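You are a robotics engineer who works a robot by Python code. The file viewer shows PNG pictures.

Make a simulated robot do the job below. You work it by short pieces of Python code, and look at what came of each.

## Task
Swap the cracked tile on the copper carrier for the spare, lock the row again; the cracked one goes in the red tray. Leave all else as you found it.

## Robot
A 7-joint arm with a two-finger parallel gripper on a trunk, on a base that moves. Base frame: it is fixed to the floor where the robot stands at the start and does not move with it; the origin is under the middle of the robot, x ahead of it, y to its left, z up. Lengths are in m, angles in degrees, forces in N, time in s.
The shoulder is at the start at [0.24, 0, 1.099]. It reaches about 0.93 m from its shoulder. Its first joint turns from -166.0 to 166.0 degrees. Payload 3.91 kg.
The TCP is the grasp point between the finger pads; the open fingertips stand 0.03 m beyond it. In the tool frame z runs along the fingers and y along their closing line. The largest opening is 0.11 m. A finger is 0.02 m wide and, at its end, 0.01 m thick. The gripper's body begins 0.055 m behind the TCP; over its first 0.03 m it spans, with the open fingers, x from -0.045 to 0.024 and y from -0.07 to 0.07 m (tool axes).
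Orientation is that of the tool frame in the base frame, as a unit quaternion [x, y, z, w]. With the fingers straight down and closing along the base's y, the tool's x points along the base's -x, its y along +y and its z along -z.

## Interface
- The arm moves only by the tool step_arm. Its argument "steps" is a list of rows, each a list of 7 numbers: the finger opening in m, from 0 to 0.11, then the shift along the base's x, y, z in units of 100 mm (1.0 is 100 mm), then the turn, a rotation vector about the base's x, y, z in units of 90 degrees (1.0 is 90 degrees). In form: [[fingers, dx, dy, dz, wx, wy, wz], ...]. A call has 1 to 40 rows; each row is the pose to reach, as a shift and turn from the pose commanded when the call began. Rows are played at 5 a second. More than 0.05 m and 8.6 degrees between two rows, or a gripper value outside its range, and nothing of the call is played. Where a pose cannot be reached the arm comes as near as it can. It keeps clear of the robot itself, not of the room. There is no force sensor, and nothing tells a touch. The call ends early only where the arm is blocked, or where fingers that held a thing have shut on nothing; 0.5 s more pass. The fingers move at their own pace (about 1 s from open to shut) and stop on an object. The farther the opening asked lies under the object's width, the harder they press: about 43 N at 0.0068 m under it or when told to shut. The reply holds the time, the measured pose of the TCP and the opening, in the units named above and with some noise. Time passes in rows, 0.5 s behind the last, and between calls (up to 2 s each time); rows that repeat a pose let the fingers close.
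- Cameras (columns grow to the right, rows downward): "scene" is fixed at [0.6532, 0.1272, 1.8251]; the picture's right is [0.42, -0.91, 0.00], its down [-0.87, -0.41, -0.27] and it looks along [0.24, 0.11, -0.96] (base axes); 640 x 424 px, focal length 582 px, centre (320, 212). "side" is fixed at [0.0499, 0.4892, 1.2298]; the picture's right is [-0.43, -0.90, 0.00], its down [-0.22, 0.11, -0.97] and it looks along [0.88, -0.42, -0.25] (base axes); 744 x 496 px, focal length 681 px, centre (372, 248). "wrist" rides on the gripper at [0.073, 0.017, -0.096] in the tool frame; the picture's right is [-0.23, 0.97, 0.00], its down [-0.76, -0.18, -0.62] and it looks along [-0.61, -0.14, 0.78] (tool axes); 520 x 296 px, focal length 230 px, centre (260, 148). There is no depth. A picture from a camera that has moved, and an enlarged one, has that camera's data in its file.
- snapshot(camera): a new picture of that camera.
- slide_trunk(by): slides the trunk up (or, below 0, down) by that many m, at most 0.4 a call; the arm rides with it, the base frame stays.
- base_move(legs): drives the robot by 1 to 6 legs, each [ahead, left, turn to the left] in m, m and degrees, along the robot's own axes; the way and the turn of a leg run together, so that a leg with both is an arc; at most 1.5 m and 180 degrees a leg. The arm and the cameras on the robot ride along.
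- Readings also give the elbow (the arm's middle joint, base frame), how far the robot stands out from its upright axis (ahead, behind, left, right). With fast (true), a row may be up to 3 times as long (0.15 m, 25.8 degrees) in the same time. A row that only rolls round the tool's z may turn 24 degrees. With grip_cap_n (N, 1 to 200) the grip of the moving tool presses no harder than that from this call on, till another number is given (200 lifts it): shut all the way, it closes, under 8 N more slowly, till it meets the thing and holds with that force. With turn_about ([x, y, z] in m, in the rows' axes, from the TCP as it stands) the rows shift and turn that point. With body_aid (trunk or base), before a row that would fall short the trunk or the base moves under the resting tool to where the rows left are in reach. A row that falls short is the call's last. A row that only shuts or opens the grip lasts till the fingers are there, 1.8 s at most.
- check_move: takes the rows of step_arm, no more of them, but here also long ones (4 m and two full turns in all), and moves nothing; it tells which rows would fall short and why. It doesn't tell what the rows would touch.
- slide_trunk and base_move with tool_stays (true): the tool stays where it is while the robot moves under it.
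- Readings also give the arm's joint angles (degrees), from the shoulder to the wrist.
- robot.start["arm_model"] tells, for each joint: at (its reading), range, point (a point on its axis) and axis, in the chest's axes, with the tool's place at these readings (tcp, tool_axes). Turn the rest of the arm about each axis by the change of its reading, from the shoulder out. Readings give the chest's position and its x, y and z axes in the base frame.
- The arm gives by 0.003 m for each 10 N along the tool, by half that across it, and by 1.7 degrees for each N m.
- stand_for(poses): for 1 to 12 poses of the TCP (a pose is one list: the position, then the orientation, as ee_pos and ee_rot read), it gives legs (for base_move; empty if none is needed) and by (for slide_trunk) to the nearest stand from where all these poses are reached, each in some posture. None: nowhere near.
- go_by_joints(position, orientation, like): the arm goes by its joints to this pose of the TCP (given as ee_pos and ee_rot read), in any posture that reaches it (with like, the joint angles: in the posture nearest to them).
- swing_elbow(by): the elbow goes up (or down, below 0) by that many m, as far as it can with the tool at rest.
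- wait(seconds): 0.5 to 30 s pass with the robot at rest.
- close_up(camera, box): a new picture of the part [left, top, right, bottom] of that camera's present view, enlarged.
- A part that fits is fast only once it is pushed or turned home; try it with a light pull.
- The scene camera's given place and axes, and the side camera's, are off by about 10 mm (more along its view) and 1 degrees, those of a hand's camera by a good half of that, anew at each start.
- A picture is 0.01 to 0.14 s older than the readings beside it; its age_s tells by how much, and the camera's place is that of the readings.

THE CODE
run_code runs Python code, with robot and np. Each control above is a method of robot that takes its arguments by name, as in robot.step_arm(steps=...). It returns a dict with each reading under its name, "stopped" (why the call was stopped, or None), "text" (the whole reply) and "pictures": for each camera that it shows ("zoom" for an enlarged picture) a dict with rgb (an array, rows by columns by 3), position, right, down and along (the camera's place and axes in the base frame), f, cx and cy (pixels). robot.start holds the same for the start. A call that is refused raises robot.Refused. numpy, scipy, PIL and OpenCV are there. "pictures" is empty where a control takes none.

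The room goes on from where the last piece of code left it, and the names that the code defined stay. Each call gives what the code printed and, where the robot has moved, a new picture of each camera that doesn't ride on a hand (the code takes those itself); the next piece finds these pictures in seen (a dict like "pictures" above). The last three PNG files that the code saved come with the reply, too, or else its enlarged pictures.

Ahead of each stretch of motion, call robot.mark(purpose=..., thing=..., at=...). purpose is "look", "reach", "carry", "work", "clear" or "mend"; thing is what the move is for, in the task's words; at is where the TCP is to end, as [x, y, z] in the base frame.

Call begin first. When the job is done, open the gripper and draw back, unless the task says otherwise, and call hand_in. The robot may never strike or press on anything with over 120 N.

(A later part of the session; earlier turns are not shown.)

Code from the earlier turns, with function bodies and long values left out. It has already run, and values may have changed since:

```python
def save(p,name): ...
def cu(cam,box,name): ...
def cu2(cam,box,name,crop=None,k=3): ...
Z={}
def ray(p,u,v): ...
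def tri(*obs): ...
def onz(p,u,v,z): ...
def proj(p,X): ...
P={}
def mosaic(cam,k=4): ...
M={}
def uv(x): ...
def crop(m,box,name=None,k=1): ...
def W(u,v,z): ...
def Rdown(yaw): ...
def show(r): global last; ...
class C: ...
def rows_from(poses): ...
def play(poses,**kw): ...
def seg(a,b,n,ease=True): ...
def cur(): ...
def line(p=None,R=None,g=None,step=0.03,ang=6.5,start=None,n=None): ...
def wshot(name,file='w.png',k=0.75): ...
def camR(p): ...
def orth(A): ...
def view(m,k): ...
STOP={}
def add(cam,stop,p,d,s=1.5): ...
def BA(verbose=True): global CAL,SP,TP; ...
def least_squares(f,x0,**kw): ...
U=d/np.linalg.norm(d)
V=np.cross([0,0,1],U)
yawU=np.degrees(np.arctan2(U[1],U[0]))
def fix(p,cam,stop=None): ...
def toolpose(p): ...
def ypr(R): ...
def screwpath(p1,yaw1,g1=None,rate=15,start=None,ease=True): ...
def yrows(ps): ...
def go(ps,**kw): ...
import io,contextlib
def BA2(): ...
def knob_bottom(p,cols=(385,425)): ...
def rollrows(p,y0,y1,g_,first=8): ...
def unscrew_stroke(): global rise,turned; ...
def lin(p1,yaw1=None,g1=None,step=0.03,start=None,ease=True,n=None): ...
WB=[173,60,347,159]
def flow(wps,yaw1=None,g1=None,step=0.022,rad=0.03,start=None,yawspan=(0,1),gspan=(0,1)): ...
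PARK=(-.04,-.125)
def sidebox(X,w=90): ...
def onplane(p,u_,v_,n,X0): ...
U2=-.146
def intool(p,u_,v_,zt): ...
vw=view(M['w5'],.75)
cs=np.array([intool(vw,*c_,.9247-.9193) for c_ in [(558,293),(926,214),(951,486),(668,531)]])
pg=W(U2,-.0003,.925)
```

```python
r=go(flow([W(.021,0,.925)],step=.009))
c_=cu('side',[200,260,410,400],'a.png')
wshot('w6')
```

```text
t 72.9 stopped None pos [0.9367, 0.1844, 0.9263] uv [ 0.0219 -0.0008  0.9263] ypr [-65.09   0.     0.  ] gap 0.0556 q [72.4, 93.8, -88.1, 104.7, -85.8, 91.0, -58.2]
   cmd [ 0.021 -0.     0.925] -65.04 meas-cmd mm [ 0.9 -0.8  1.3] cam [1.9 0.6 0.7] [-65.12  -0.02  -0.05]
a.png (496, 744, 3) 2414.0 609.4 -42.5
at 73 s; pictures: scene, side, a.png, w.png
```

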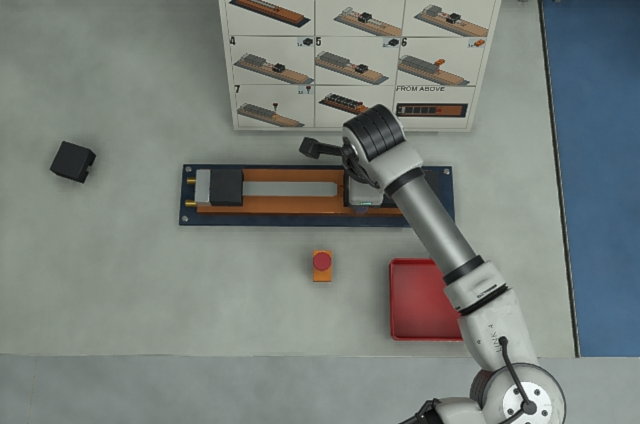

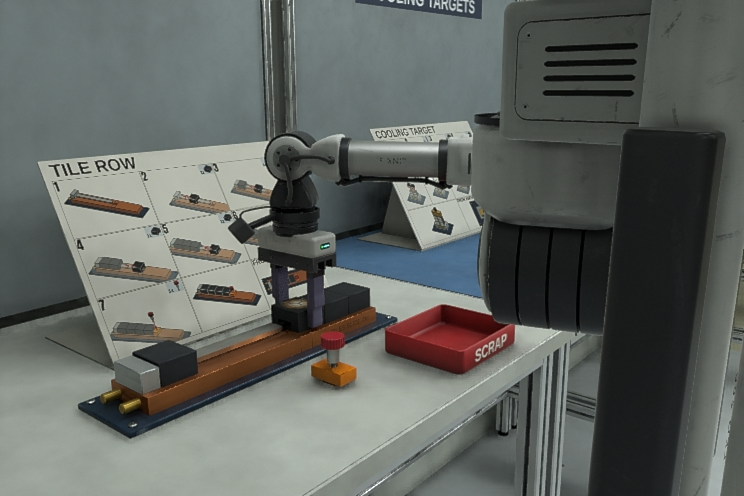

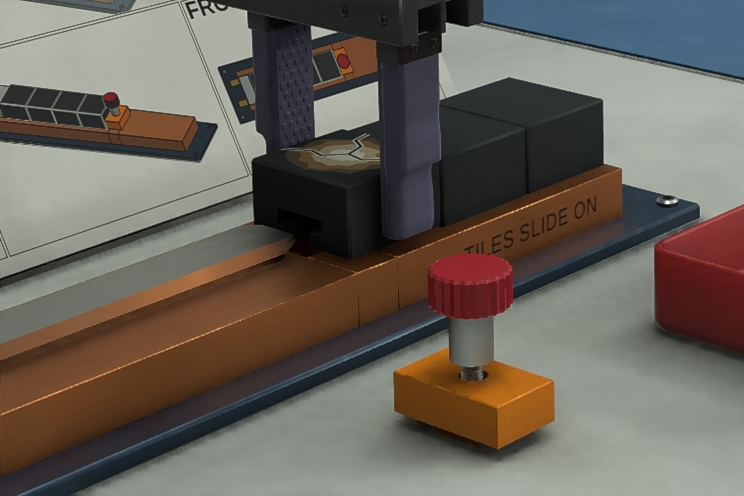

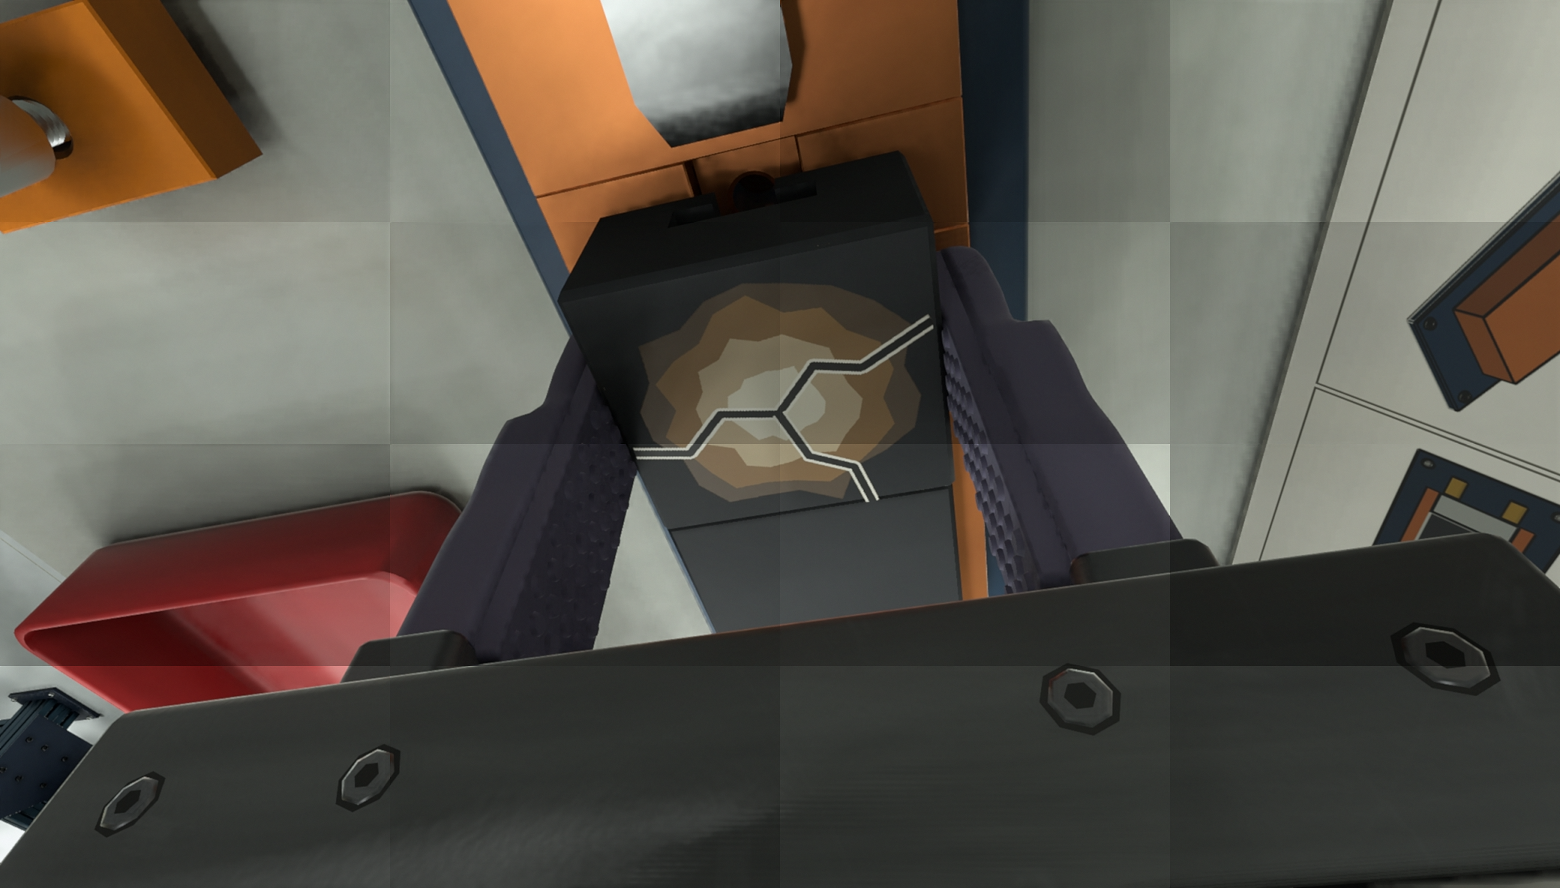

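```python
STOP['w6']=M['w6']['r'];add('wrist','w6',view(M['w6'],.75),{'seam1F':(537,198),'seam1B':(962,97),'seam2B':(968,224)})
with contextlib.redirect_stdout(io.StringIO()): BA2()
print(uv((P['seam1F']+P['seam2F']+P['seam1B']+P['seam2B'])/4), 'w5',uv(SP['w5'][0]),'w6',uv(SP['w6'][0]),ypr(SP['w6'][1]))
w6=fix(view(M['w6'],.75),'wrist','w6')
print('rail',[uv(onz(w6,*c_,.902)) for c_ in [(635,104),(671,147),(783,121),(792,66)]])
scf=fix(robot.start['pictures']['scene'],'scene')
x,e=tri((scf,483.5,261),(fix(Z['d3'],'side'),436,158));print('rim',uv(x),e)
zr=x[2];tr=np.array([uv(onz(scf,*c_,zr)) for c_ in [(389,258),(484,259),(488,340),(390,340)]]);print(tr,tr.mean(0))
print('floor',uv(onplane(fix(Z['d3'],'side'),439,222,U,x-0.004*U)))
Z['sp']=cu('scene',[30,130,125,195],'b.png');q_=fix(Z['sp'],'scene')
sc_=np.array([uv(onz(q_,*c_,.890)) for c_ in [(225,68),(402,124),(321,315),(135,257)]]);print(sc_,sc_.mean(0))
print([np.linalg.norm(sc_[i]-sc_[(i+1)%4]) for i in range(4)],[np.degrees(np.arctan2(*(sc_[(i+1)%4]-sc_[i])[[1,0]])) for i in range(4)])
print([uv(onz(q_,*c_,.861)) for c_ in [(445,166),(361,351),(186,296)]])
```

```text
[-0.0001 -0.0001  0.8901] w5 [-0.1463  0.0004  0.9249] w6 [ 0.0218 -0.0007  0.9262] [-65.1049  -0.0004   0.0055]
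rail [array([-0.0241, -0.0124,  0.902 ]), array([-0.017, -0.009,  0.902]), array([-0.0169,  0.0088,  0.902 ]), array([-0.024 ,  0.0117,  0.902 ])]
rim [ 0.2218 -0.1165  0.8922] [np.float64(0.0009989961103905399), np.float64(0.0009989961103904015)]
[[ 0.0685 -0.1136  0.8922]
 [ 0.2233 -0.114   0.8922]
 [ 0.2212 -0.2431  0.8922]
 [ 0.067  -0.2442  0.8922]] [ 0.145  -0.1787  0.8922]
floor [ 0.2178 -0.1201  0.8646]
b.png (424, 640, 3) 3799.5 1901.8 534.9
[[-0.4876  0.0876  0.89  ]
 [-0.4392  0.0723  0.89  ]
 [-0.4545  0.0194  0.89  ]
 [-0.5046  0.0349  0.89  ]] [-0.4715  0.0536  0.89  ]
[np.float64(0.0506971595837624), np.float64(0.05502863756971235), np.float64(0.05245056238332872), np.float64(0.05544325822215785)] [np.float64(-17.609273164092166), np.float64(-106.0644470274017), np.float64(162.86479457364874), np.float64(72.11367971601203)]
[array([-0.4385,  0.0714,  0.861 ]), array([-0.4553,  0.0189,  0.861 ]), array([-0.5038,  0.0339,  0.861 ])]
at 73 s; pictures: b.png
```

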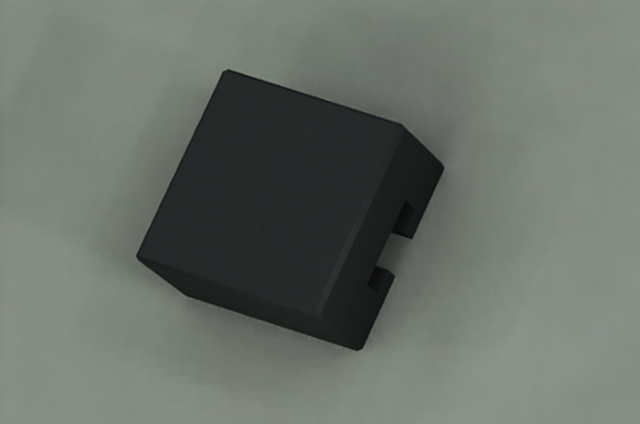

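```python
TR=(.142,-.174)
robot.mark(purpose='carry',thing="cracked tile",at=[float(x) for x in W(*TR,.8992)])
p1=W(.0175,0,.927)
ps=[(p1,yawU,0.045)]+flow([W(.0165,0,.985),W(*TR,.975),W(*TR,.8992)],start=(p1,yawU,0.045),step=.018,rad=.022)
print(robot.check_move(steps=yrows(ps))['text'])
r=go(ps)
c_=cu('side',[345,250,555,390],'a.png')
w_=robot.snapshot(camera='wrist')['pictures']['wrist'];save(crop(w_,[0,0,520,296],k=2),'w.png')
```

```text
every row is in reach
t 77.3 stopped None pos [0.8313, 0.0012, 0.9001] uv [ 0.1435 -0.1736  0.9001] ypr [-65.09   0.     0.  ] gap 0.0556 q [105.6, 88.8, -88.3, 121.5, -90.2, 92.2, -74.7]
   cmd [ 0.142  -0.174   0.8992] -65.04 meas-cmd mm [1.5 0.4 0.9] cam [2.5 0.6 0.7] [-65.17  -0.11  -0.02]
a.png (496, 744, 3) 2414.0 95.7 -7.1
at 77 s; pictures: scene, side, a.png, w.png
```

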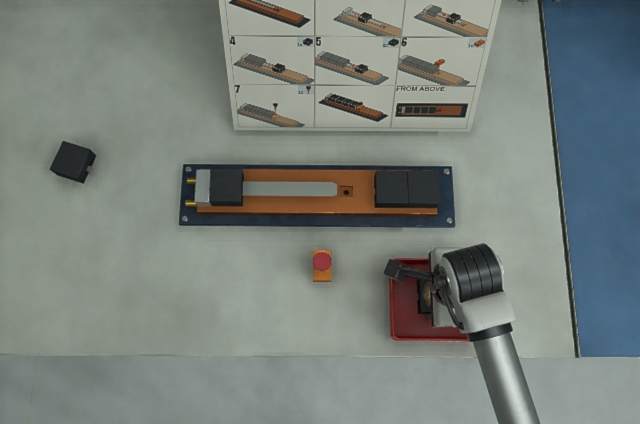

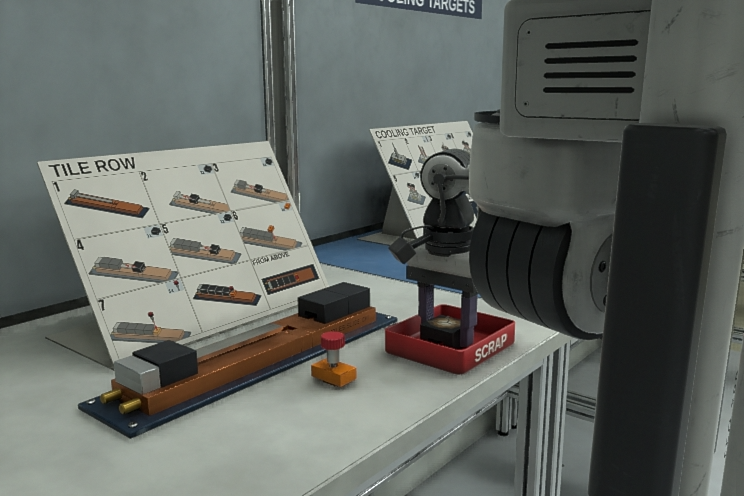

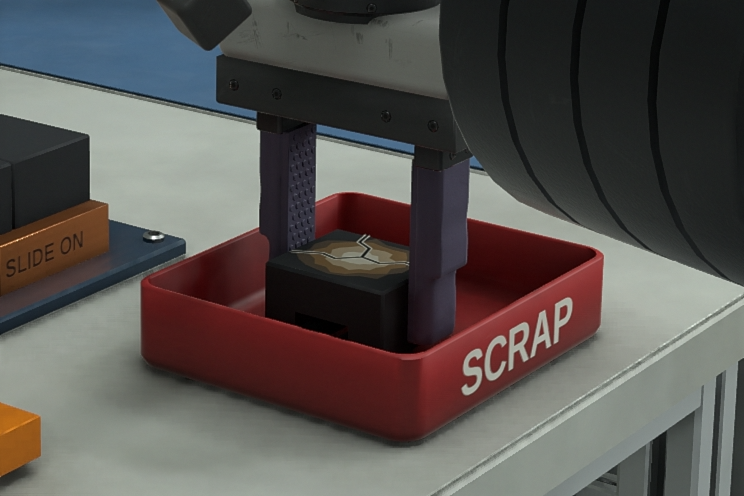

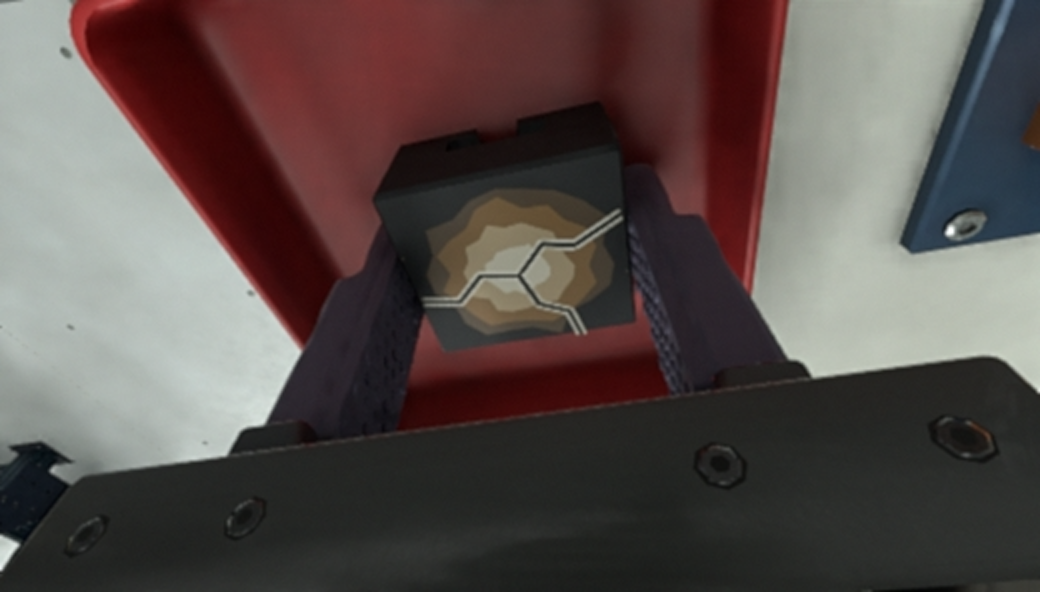

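```python
Z['row1']=cu('scene',[315,150,455,235],'b.png')
robot.mark(purpose='clear',thing="cracked tile",at=[float(x) for x in C.p])
r=go([(C.p.copy(),yawU,0.072)])
SPU=(-.4715,.0534);yS=yawU-17.5
robot.mark(purpose='reach',thing="spare tile",at=[float(x) for x in W(*SPU,.896)])
ps=flow([W(*TR,.995),W(*SPU,.995),W(*SPU,.896)],yaw1=yS,g1=0.08,step=.032,rad=.05,yawspan=(.2,.8),gspan=(.2,.5))
t_=robot.check_move(steps=yrows(ps))['text'];print(t_)
if t_.startswith('every'):
    r=go(ps);wshot('w7')
```

```text
b.png (424, 640, 3) 2662.7 22.9 301.1
t 78.5 stopped None pos [0.8313, 0.0012, 0.9001] uv [ 0.1435 -0.1736  0.9001] ypr [-65.09   0.     0.  ] gap 0.0719 q [105.6, 88.8, -88.3, 121.5, -90.2, 92.2, -74.7]
   cmd [ 0.142  -0.174   0.8992] -65.04 meas-cmd mm [1.5 0.4 0.9] cam [2.5 0.6 0.7] [-65.18  -0.11  -0.01]
every row is in reach
t 84.2 stopped None pos [0.7791, 0.654, 0.8965] uv [-0.4703  0.0545  0.8965] ypr [-82.54  -0.16  -0.01] gap 0.0809 q [5.7, 97.0, -98.8, 77.2, -81.2, 83.1, -2.6]
   cmd [-0.4715  0.0534  0.896 ] -82.54 meas-cmd mm [1.2 1.1 0.5] cam [ 0.7 -0.3 -0.3] [-82.61  -0.1    0.14]
at 84 s; pictures: scene, side, b.png, w.png
```

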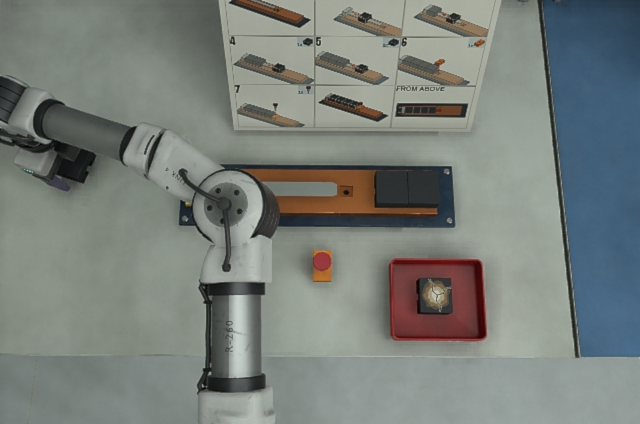

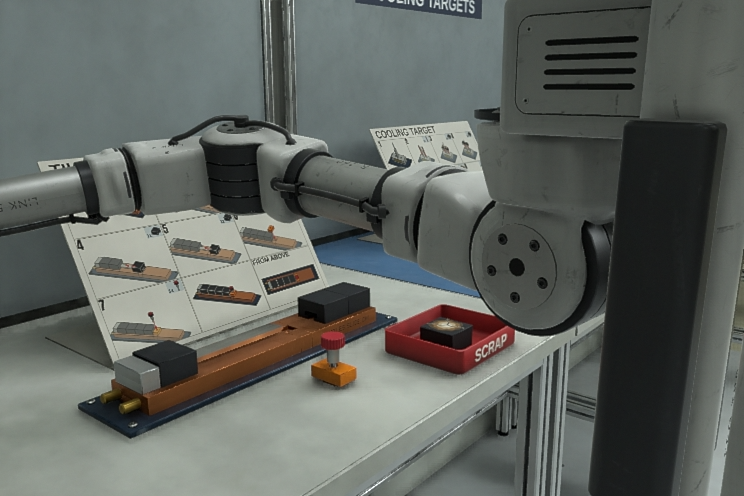

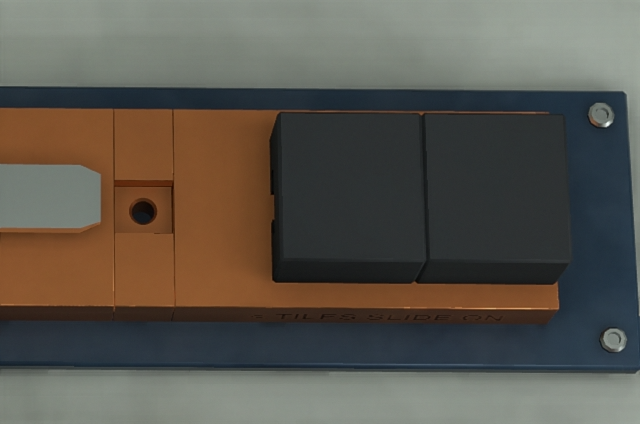

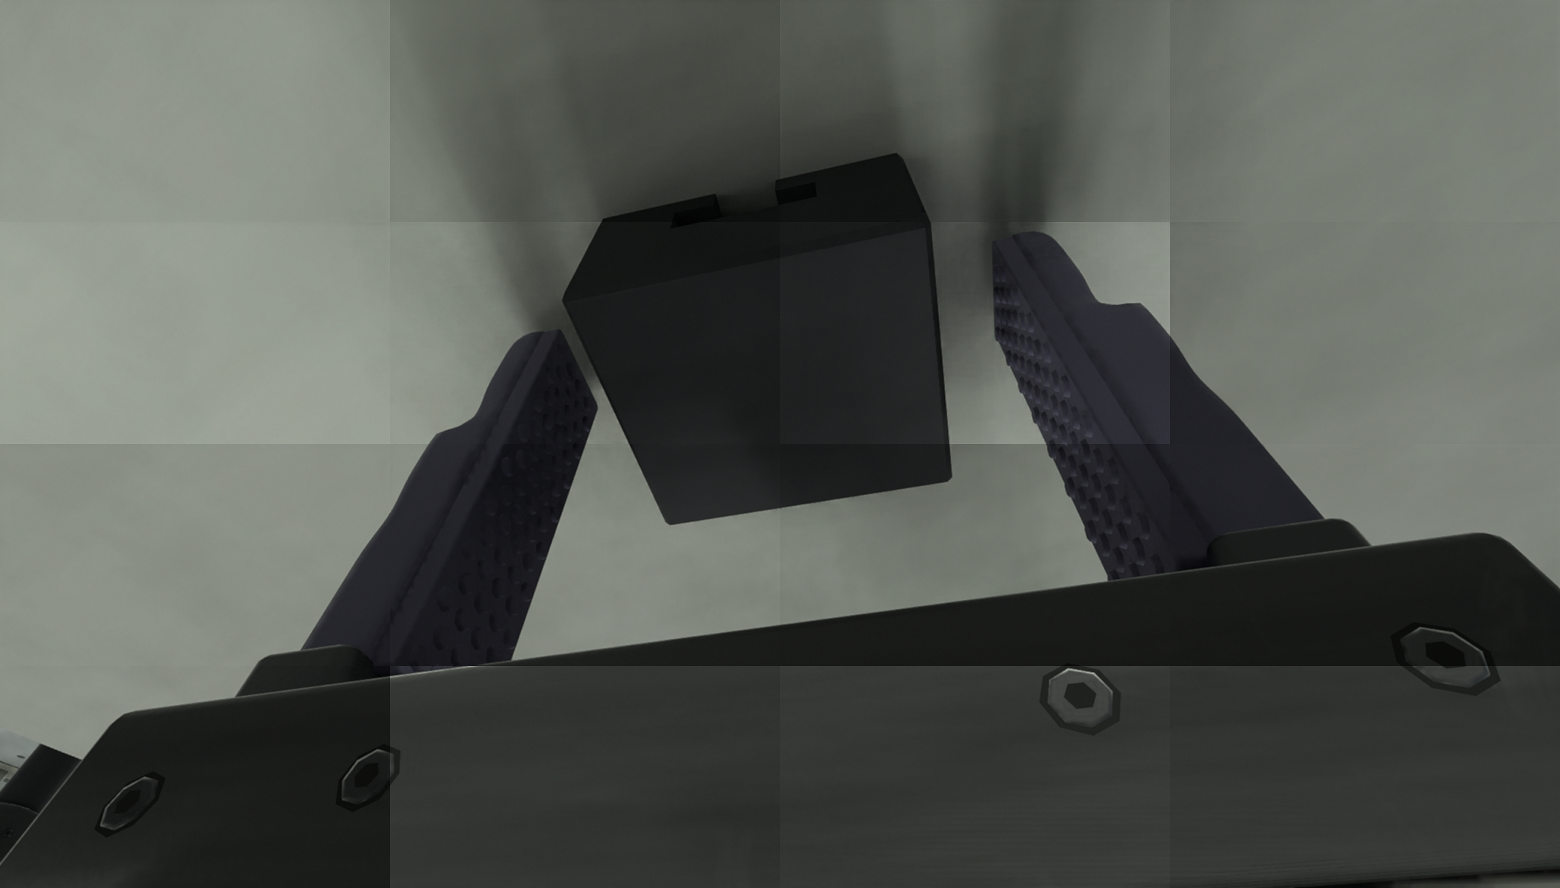

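```python
q_=fix(Z['row1'],'scene')
print('T3,T4 top',[uv(onz(q_,*c_,.9195)) for c_ in [(279,113),(282,261),(424,262),(422,114),(565,115),(572,262)]])
print('rail',[uv(onz(q_,*c_,.902)) for c_ in [(100,174),(100,219)]])
pg=W(*SPU,.8945)
r=go([(pg,yS,0.07),(pg,yS,0.045)])
Z['sp1']=cu('wrist',[160,45,360,185],'b.png')
robot.mark(purpose='carry',thing="spare tile",at=[float(x) for x in W(.0155,0,.9255)])
if 0.052<r['finger_gap']<0.058:
    ps=flow([W(*SPU,.995),W(.0155,0,.995),W(.0155,0,.965)],yaw1=yawU,step=.03,rad=.04,yawspan=(.15,.7))
    ps+=lin(W(.0155,0,.9255),start=ps[-1],step=.008)
    r=go(ps);wshot('w8');c_=cu('side',[245,285,350,355],'a.png')
```

```text
T3,T4 top [array([0.0472, 0.0267, 0.9195]), array([ 0.0473, -0.0287,  0.9195]), array([ 0.0977, -0.0287,  0.9195]), array([0.0988, 0.0267, 0.9195]), array([0.1503, 0.0268, 0.9195]), array([ 0.1503, -0.0283,  0.9195])]
rail [array([-0.0167,  0.0087,  0.902 ]), array([-0.0167, -0.0084,  0.902 ])]
t 85.1 stopped None pos [0.7776, 0.654, 0.895] uv [-0.471   0.0531  0.895 ] ypr [-82.54   0.     0.  ] gap 0.0556 q [5.6, 96.9, -98.9, 77.1, -81.2, 83.0, -2.6]
   cmd [-0.4715  0.0534  0.8945] -82.54 meas-cmd mm [ 0.5 -0.3  0.5] cam [ 0.6 -0.9  0.4] [-82.63  -0.1    0.06]
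b.png (296, 520, 3) 486.2 260.0 217.8
t 90.6 stopped None pos [0.9345, 0.1894, 0.925] uv [ 0.0164 -0.0007  0.925 ] ypr [-65.09  -0.1    0.06] gap 0.0556 q [72.0, 96.4, -90.3, 105.3, -84.0, 88.0, -57.3]
   cmd [0.0155 0.     0.9255] -65.04 meas-cmd mm [ 0.9 -0.7 -0.5] cam [-0.3 -0.8  0.1] [-65.35  -0.11   0.26]
a.png (496, 744, 3) 4828.0 899.9 -262.2
at 91 s; pictures: scene, side, b.png, w.png, a.png
```

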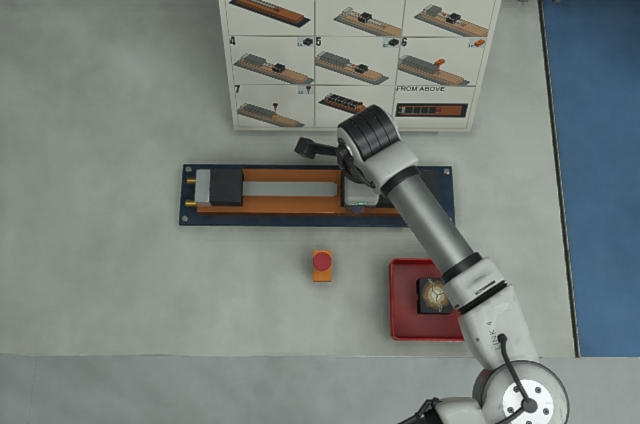

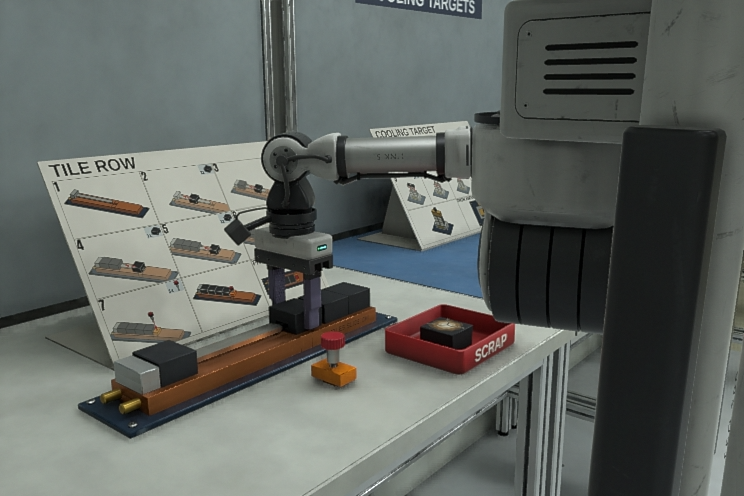

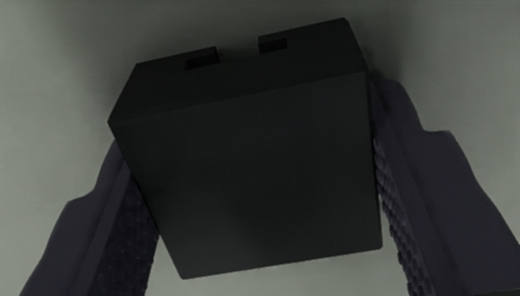

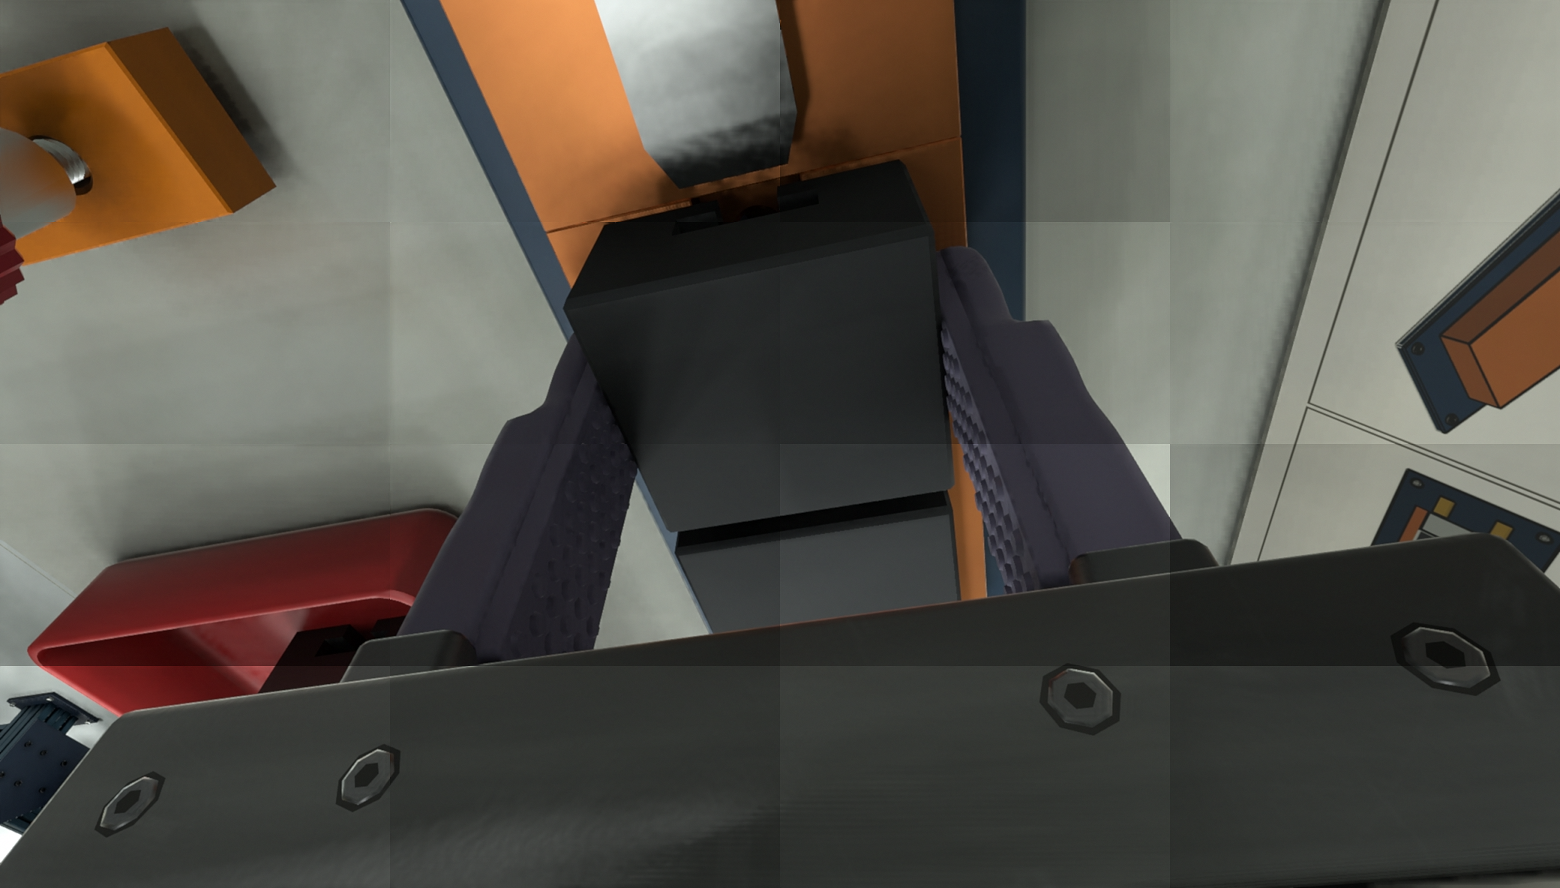

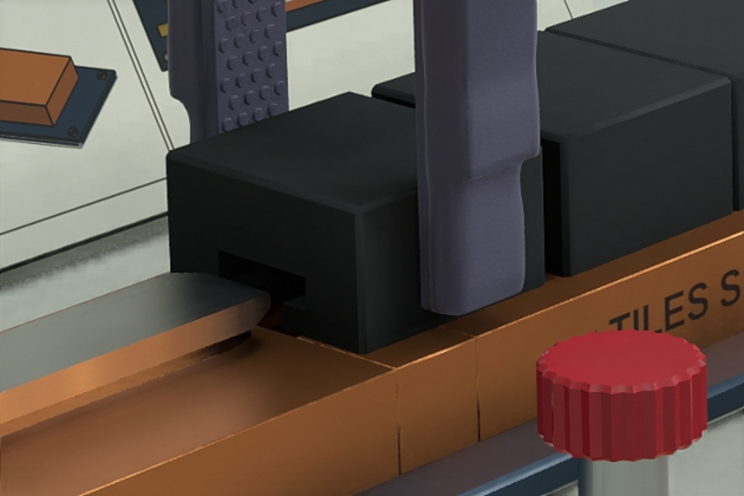

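```python
for nm,rail,tile,cuu in [('w6',[(635,104),(671,147),(783,121),(792,66)],[(558,298),(932,224),(952,484),(668,530)],[(537,198),(962,97)]),('w8',[(646,151),(680,188),(787,163),(797,111)],[(564,307),(933,231),(954,486),(671,532)],[(547,232),(960,137)])]:
    vw=view(M[nm],.75)
    print(nm,'rail',np.mean([intool(vw,*c,.024) for c in rail],0),'tile',np.mean([intool(vw,*c,.006) for c in tile],0),'tile w',np.linalg.norm(intool(vw,*tile[0],.006)-intool(vw,*tile[1],.006)),'cu',[intool(vw,*c,.036) for c in cuu])
q_=fix(c_,'side')
print([uv(onplane(q_,*c,V,W(0,-.028,0))) for c in [(367,354),(543,286),(569,277),(731,214),(360,213),(560,143)]])
```

```text
w6 rail [0.0423 0.0005 0.024 ] tile [ 0.0003 -0.0001  0.006 ] tile w 0.0559563407828217 cu [array([ 0.0327, -0.0373,  0.036 ]), array([0.033 , 0.0385, 0.036 ])]
w8 rail [ 0.036  -0.0002  0.024 ] tile [-0.0007  0.0002  0.006 ] tile w 0.05574609548179462 cu [array([ 0.0264, -0.0382,  0.036 ]), array([0.0267, 0.0378, 0.036 ])]
[array([-0.0094, -0.028 ,  0.8903]), array([ 0.0402, -0.028 ,  0.8901]), array([ 0.0479, -0.028 ,  0.8898]), array([ 0.0978, -0.028 ,  0.8897]), array([-0.01  , -0.028 ,  0.9193]), array([ 0.0462, -0.028 ,  0.9189])]
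at 91 s; pictures: none, as the robot has not moved
```

```python
robot.mark(purpose='work',thing="spare tile",at=[float(x) for x in W(-.1485,0,.9254)])
r=go(lin(W(-.008,-.0002,.9254),step=.004))
lag=uv(np.array(r['ee_pos']))[0]+.008
if lag<0.0025 and not r['stopped']:
    r=go(flow([W(-.149,-.0002,.9254)],step=.009))
c_=cu('side',[105,290,315,430],'a.png');wshot('w9')
```

```text
t 92.3 stopped None pos [0.9233, 0.2112, 0.9253] uv [-0.008  -0.0016  0.9253] ypr [-65.09  -0.1    0.06] gap 0.0556 q [70.3, 96.7, -90.2, 107.1, -83.8, 87.8, -53.8]
   cmd [-0.008  -0.0002  0.9254] -65.04 meas-cmd mm [-0.  -1.4 -0.1] cam [-0.6 -0.9 -0.4] [-65.24  -0.14   0.22]
t 95.6 stopped None pos [0.8654, 0.3381, 0.9252] uv [-0.1475 -0.0006  0.9252] ypr [-65.09  -0.1    0.06] gap 0.0556 q [55.8, 97.0, -90.1, 111.6, -83.7, 87.4, -34.9]
   cmd [-0.149  -0.0002  0.9254] -65.04 meas-cmd mm [ 1.5 -0.4 -0.2] cam [ 1.4 -0.7 -0.8] [-65.12  -0.18   0.13]
a.png (496, 744, 3) 2414.0 945.9 -148.8
at 96 s; pictures: scene, side, a.png, w.png
```

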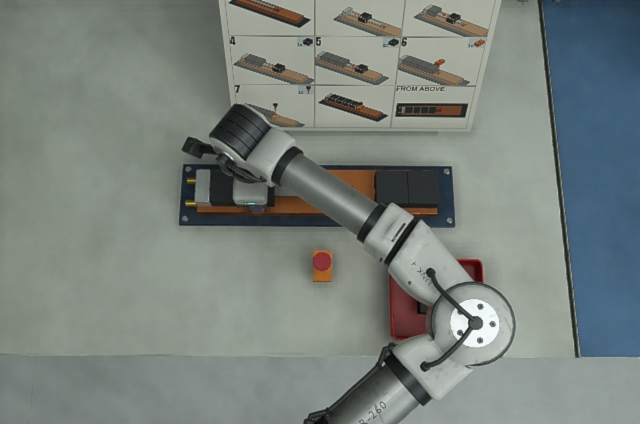

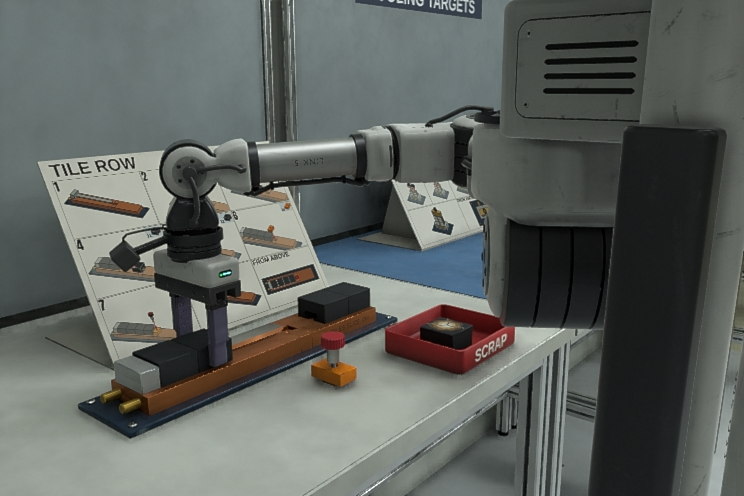

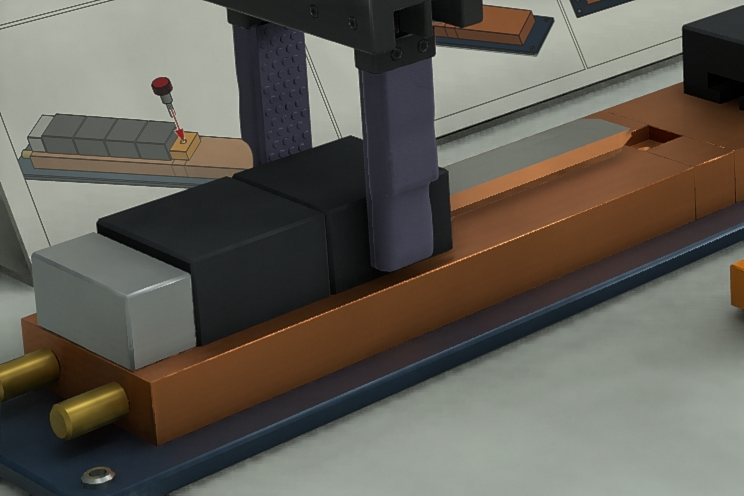

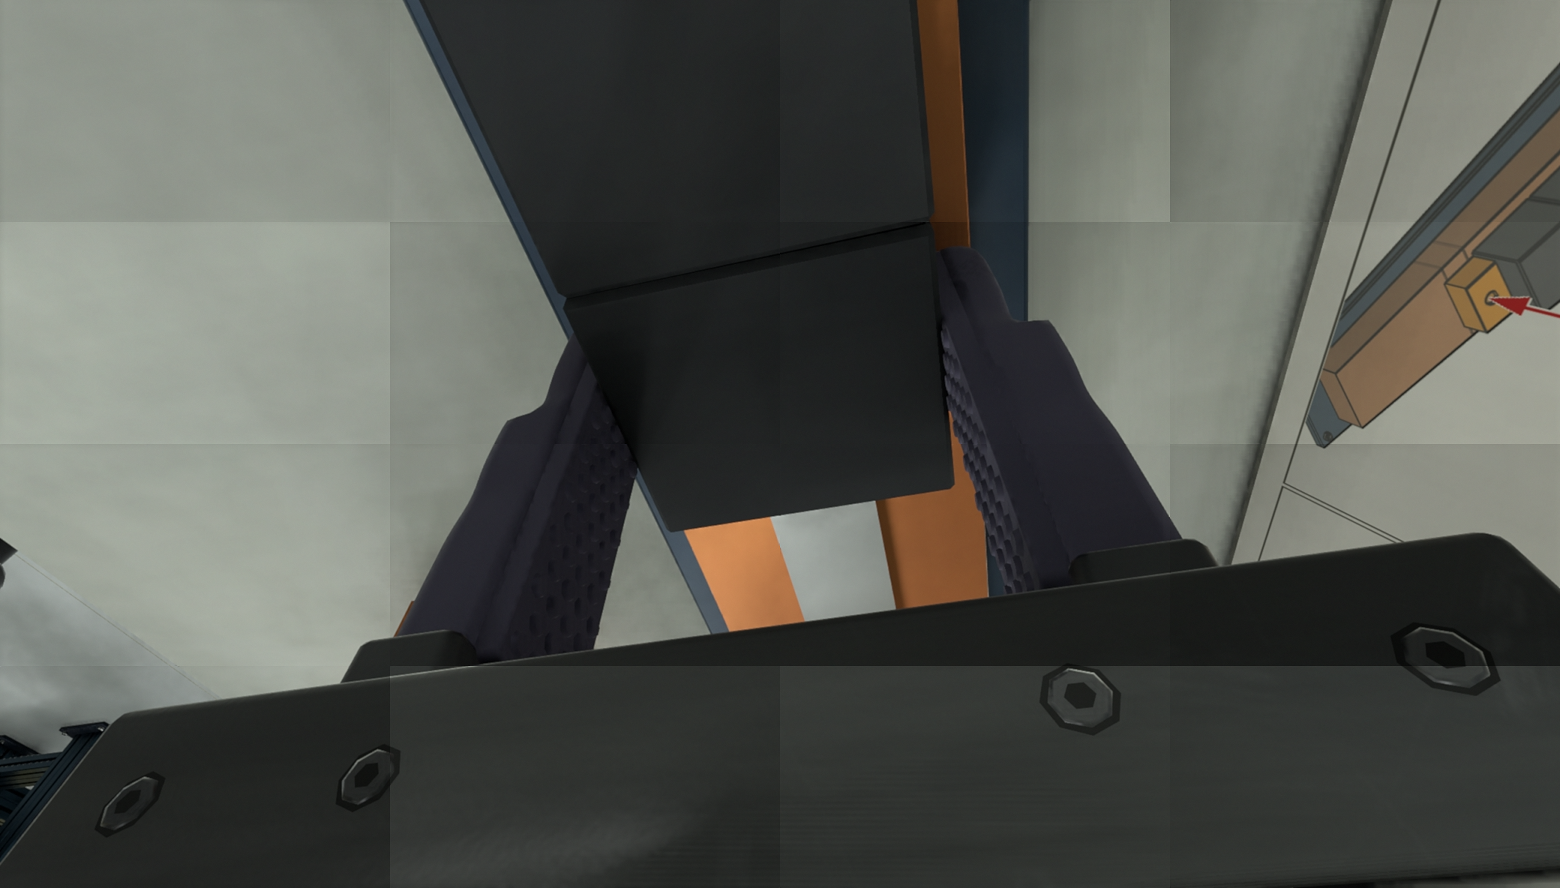

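```python
robot.mark(purpose='clear',thing="spare tile",at=[float(x) for x in C.p])
r=go([(C.p.copy(),yawU,0.08)])
robot.mark(purpose='reach',thing="last good tile",at=[float(x) for x in W(.124,-.0003,.925)])
r=go(flow([W(-.01,0,.932),W(.124,-.0003,.925)],step=.025,rad=.12))
wshot('w10');c_=cu('scene',[172,140,392,250],'a.png')
```

```text
t 96.4 stopped None pos [0.8644, 0.339, 0.9248] uv [-0.1488 -0.0011  0.9248] ypr [-65.25  -0.1    0.06] gap 0.0797 q [55.6, 97.0, -90.1, 111.6, -83.6, 87.4, -34.8]
   cmd [-0.149  -0.0002  0.9254] -65.04 meas-cmd mm [ 0.2 -0.9 -0.6] cam [-0.9  0.4 -1.2] [-65.1   -0.16   0.16]
t 99.0 stopped None pos [0.9802, 0.0901, 0.9245] uv [ 0.1258 -0.0011  0.9245] ypr [-65.25   0.     0.  ] gap 0.0797 q [77.8, 95.8, -90.8, 94.9, -84.4, 88.7, -73.5]
   cmd [ 0.124  -0.0003  0.925 ] -65.04 meas-cmd mm [ 1.8 -0.8 -0.5] cam [ 1.3 -1.5 -0.4] [-65.17  -0.09   0.08]
a.png (424, 640, 3) 1694.4 430.5 261.5
at 99 s; pictures: scene, side, w.png, a.png
```

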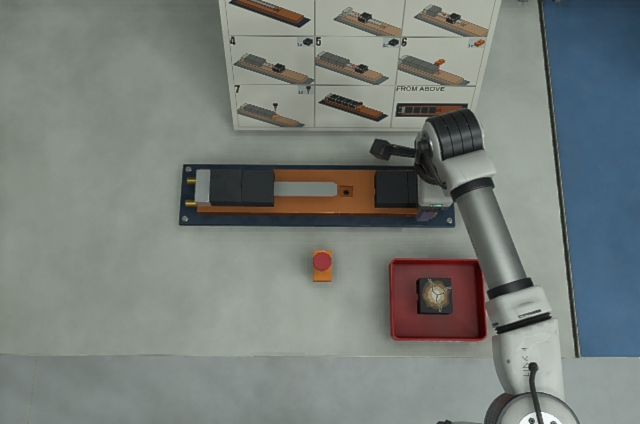

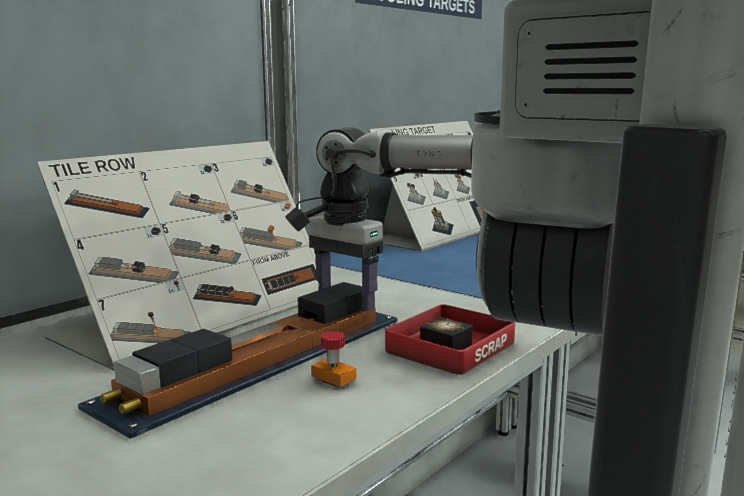

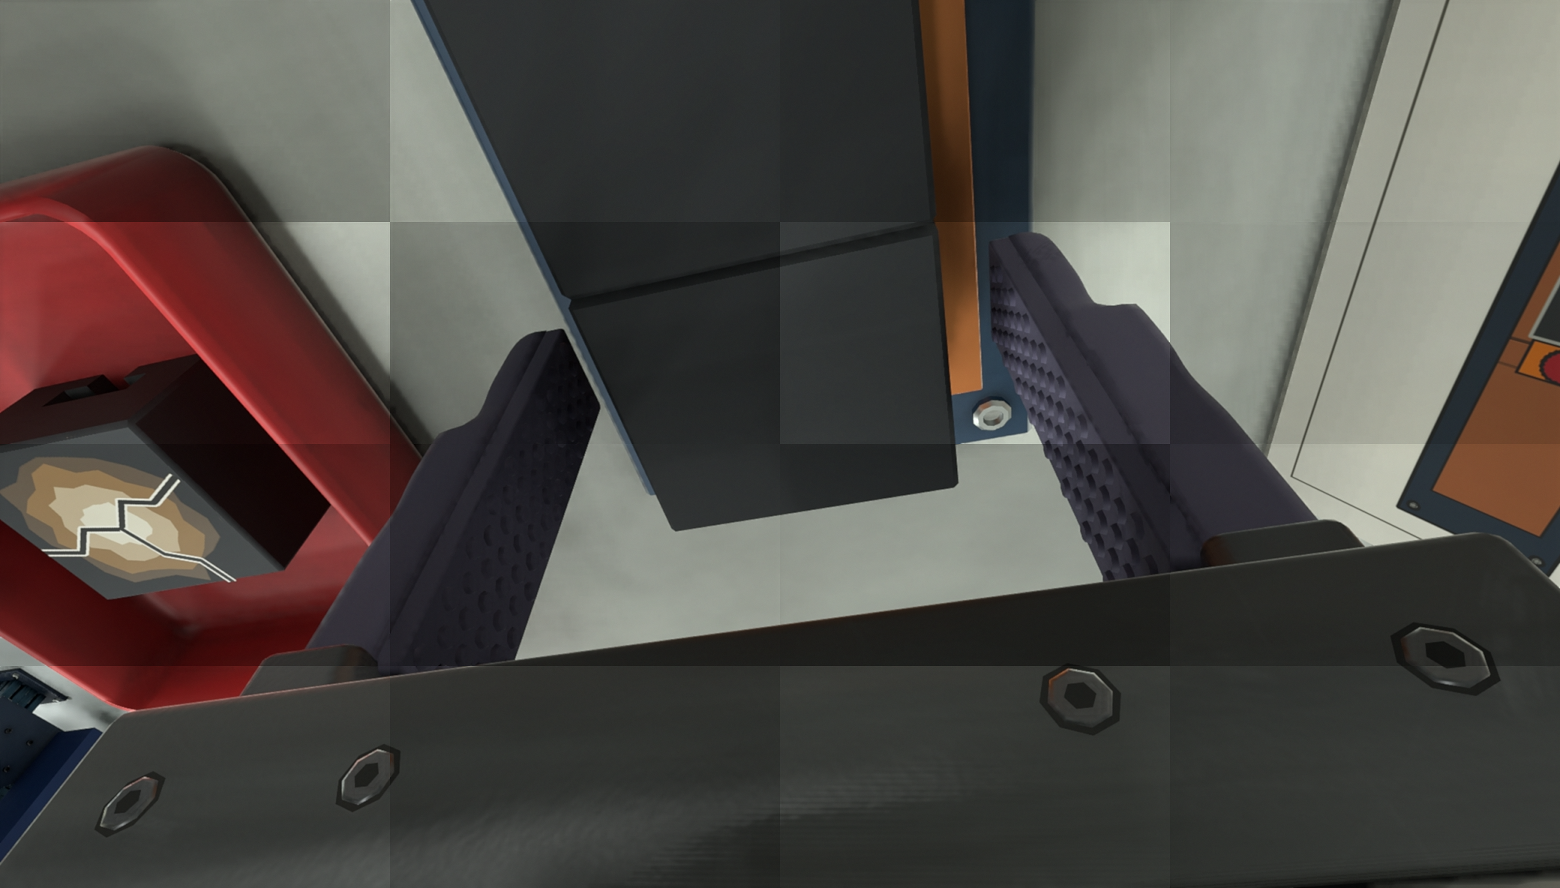

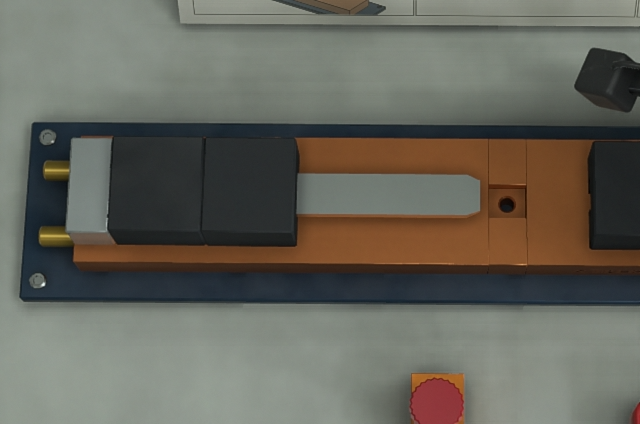

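```python
robot.mark(purpose='work',thing="two good tiles",at=[float(x) for x in W(-.044,0,.9254)])
pg=W(.1235,0,.9252)
ps=[(pg,yawU,0.068),(pg,yawU,0.045)]
ps+=lin(W(.068,.0006,.9254),start=ps[-1],step=.008)
ps+=lin(W(.045,.0005,.9254),start=ps[-1],step=.004,ease=False)
r=go(ps)
c_=cu('side',[245,275,380,365],'b.png')
lag=uv(np.array(r['ee_pos']))[0]-.045
if lag<0.0025 and not r['stopped']:
    r=go(flow([W(-.0455,0,.9254)],step=.006))
c_=cu('side',[130,270,340,410],'a.png');wshot('w11')
```

```text
t 103.1 stopped None pos [0.9482, 0.1621, 0.9256] uv [0.047  0.0002 0.9256] ypr [-65.25   0.     0.  ] gap 0.0556 q [73.9, 95.9, -89.9, 102.7, -84.4, 88.8, -61.8]
   cmd [0.045  0.0005 0.9254] -65.04 meas-cmd mm [ 2.  -0.3  0.2] cam [ 1.1  0.6 -0.5] [-65.1   -0.07   0.14]
b.png (496, 744, 3) 3755.1 699.9 -148.8
t 106.5 stopped None pos [0.9102, 0.2445, 0.9257] uv [-0.0438  0.0006  0.9257] ypr [-65.19  -0.1    0.06] gap 0.0556 q [67.0, 96.7, -90.0, 108.9, -83.8, 88.0, -48.8]
   cmd [-0.0455 -0.      0.9254] -65.04 meas-cmd mm [1.7 0.6 0.3] cam [ 1.2  0.7 -0.7] [-65.16  -0.07   0.21]
a.png (496, 744, 3) 2414.0 857.4 -77.9
at 107 s; pictures: scene, side, b.png, a.png, w.png
```

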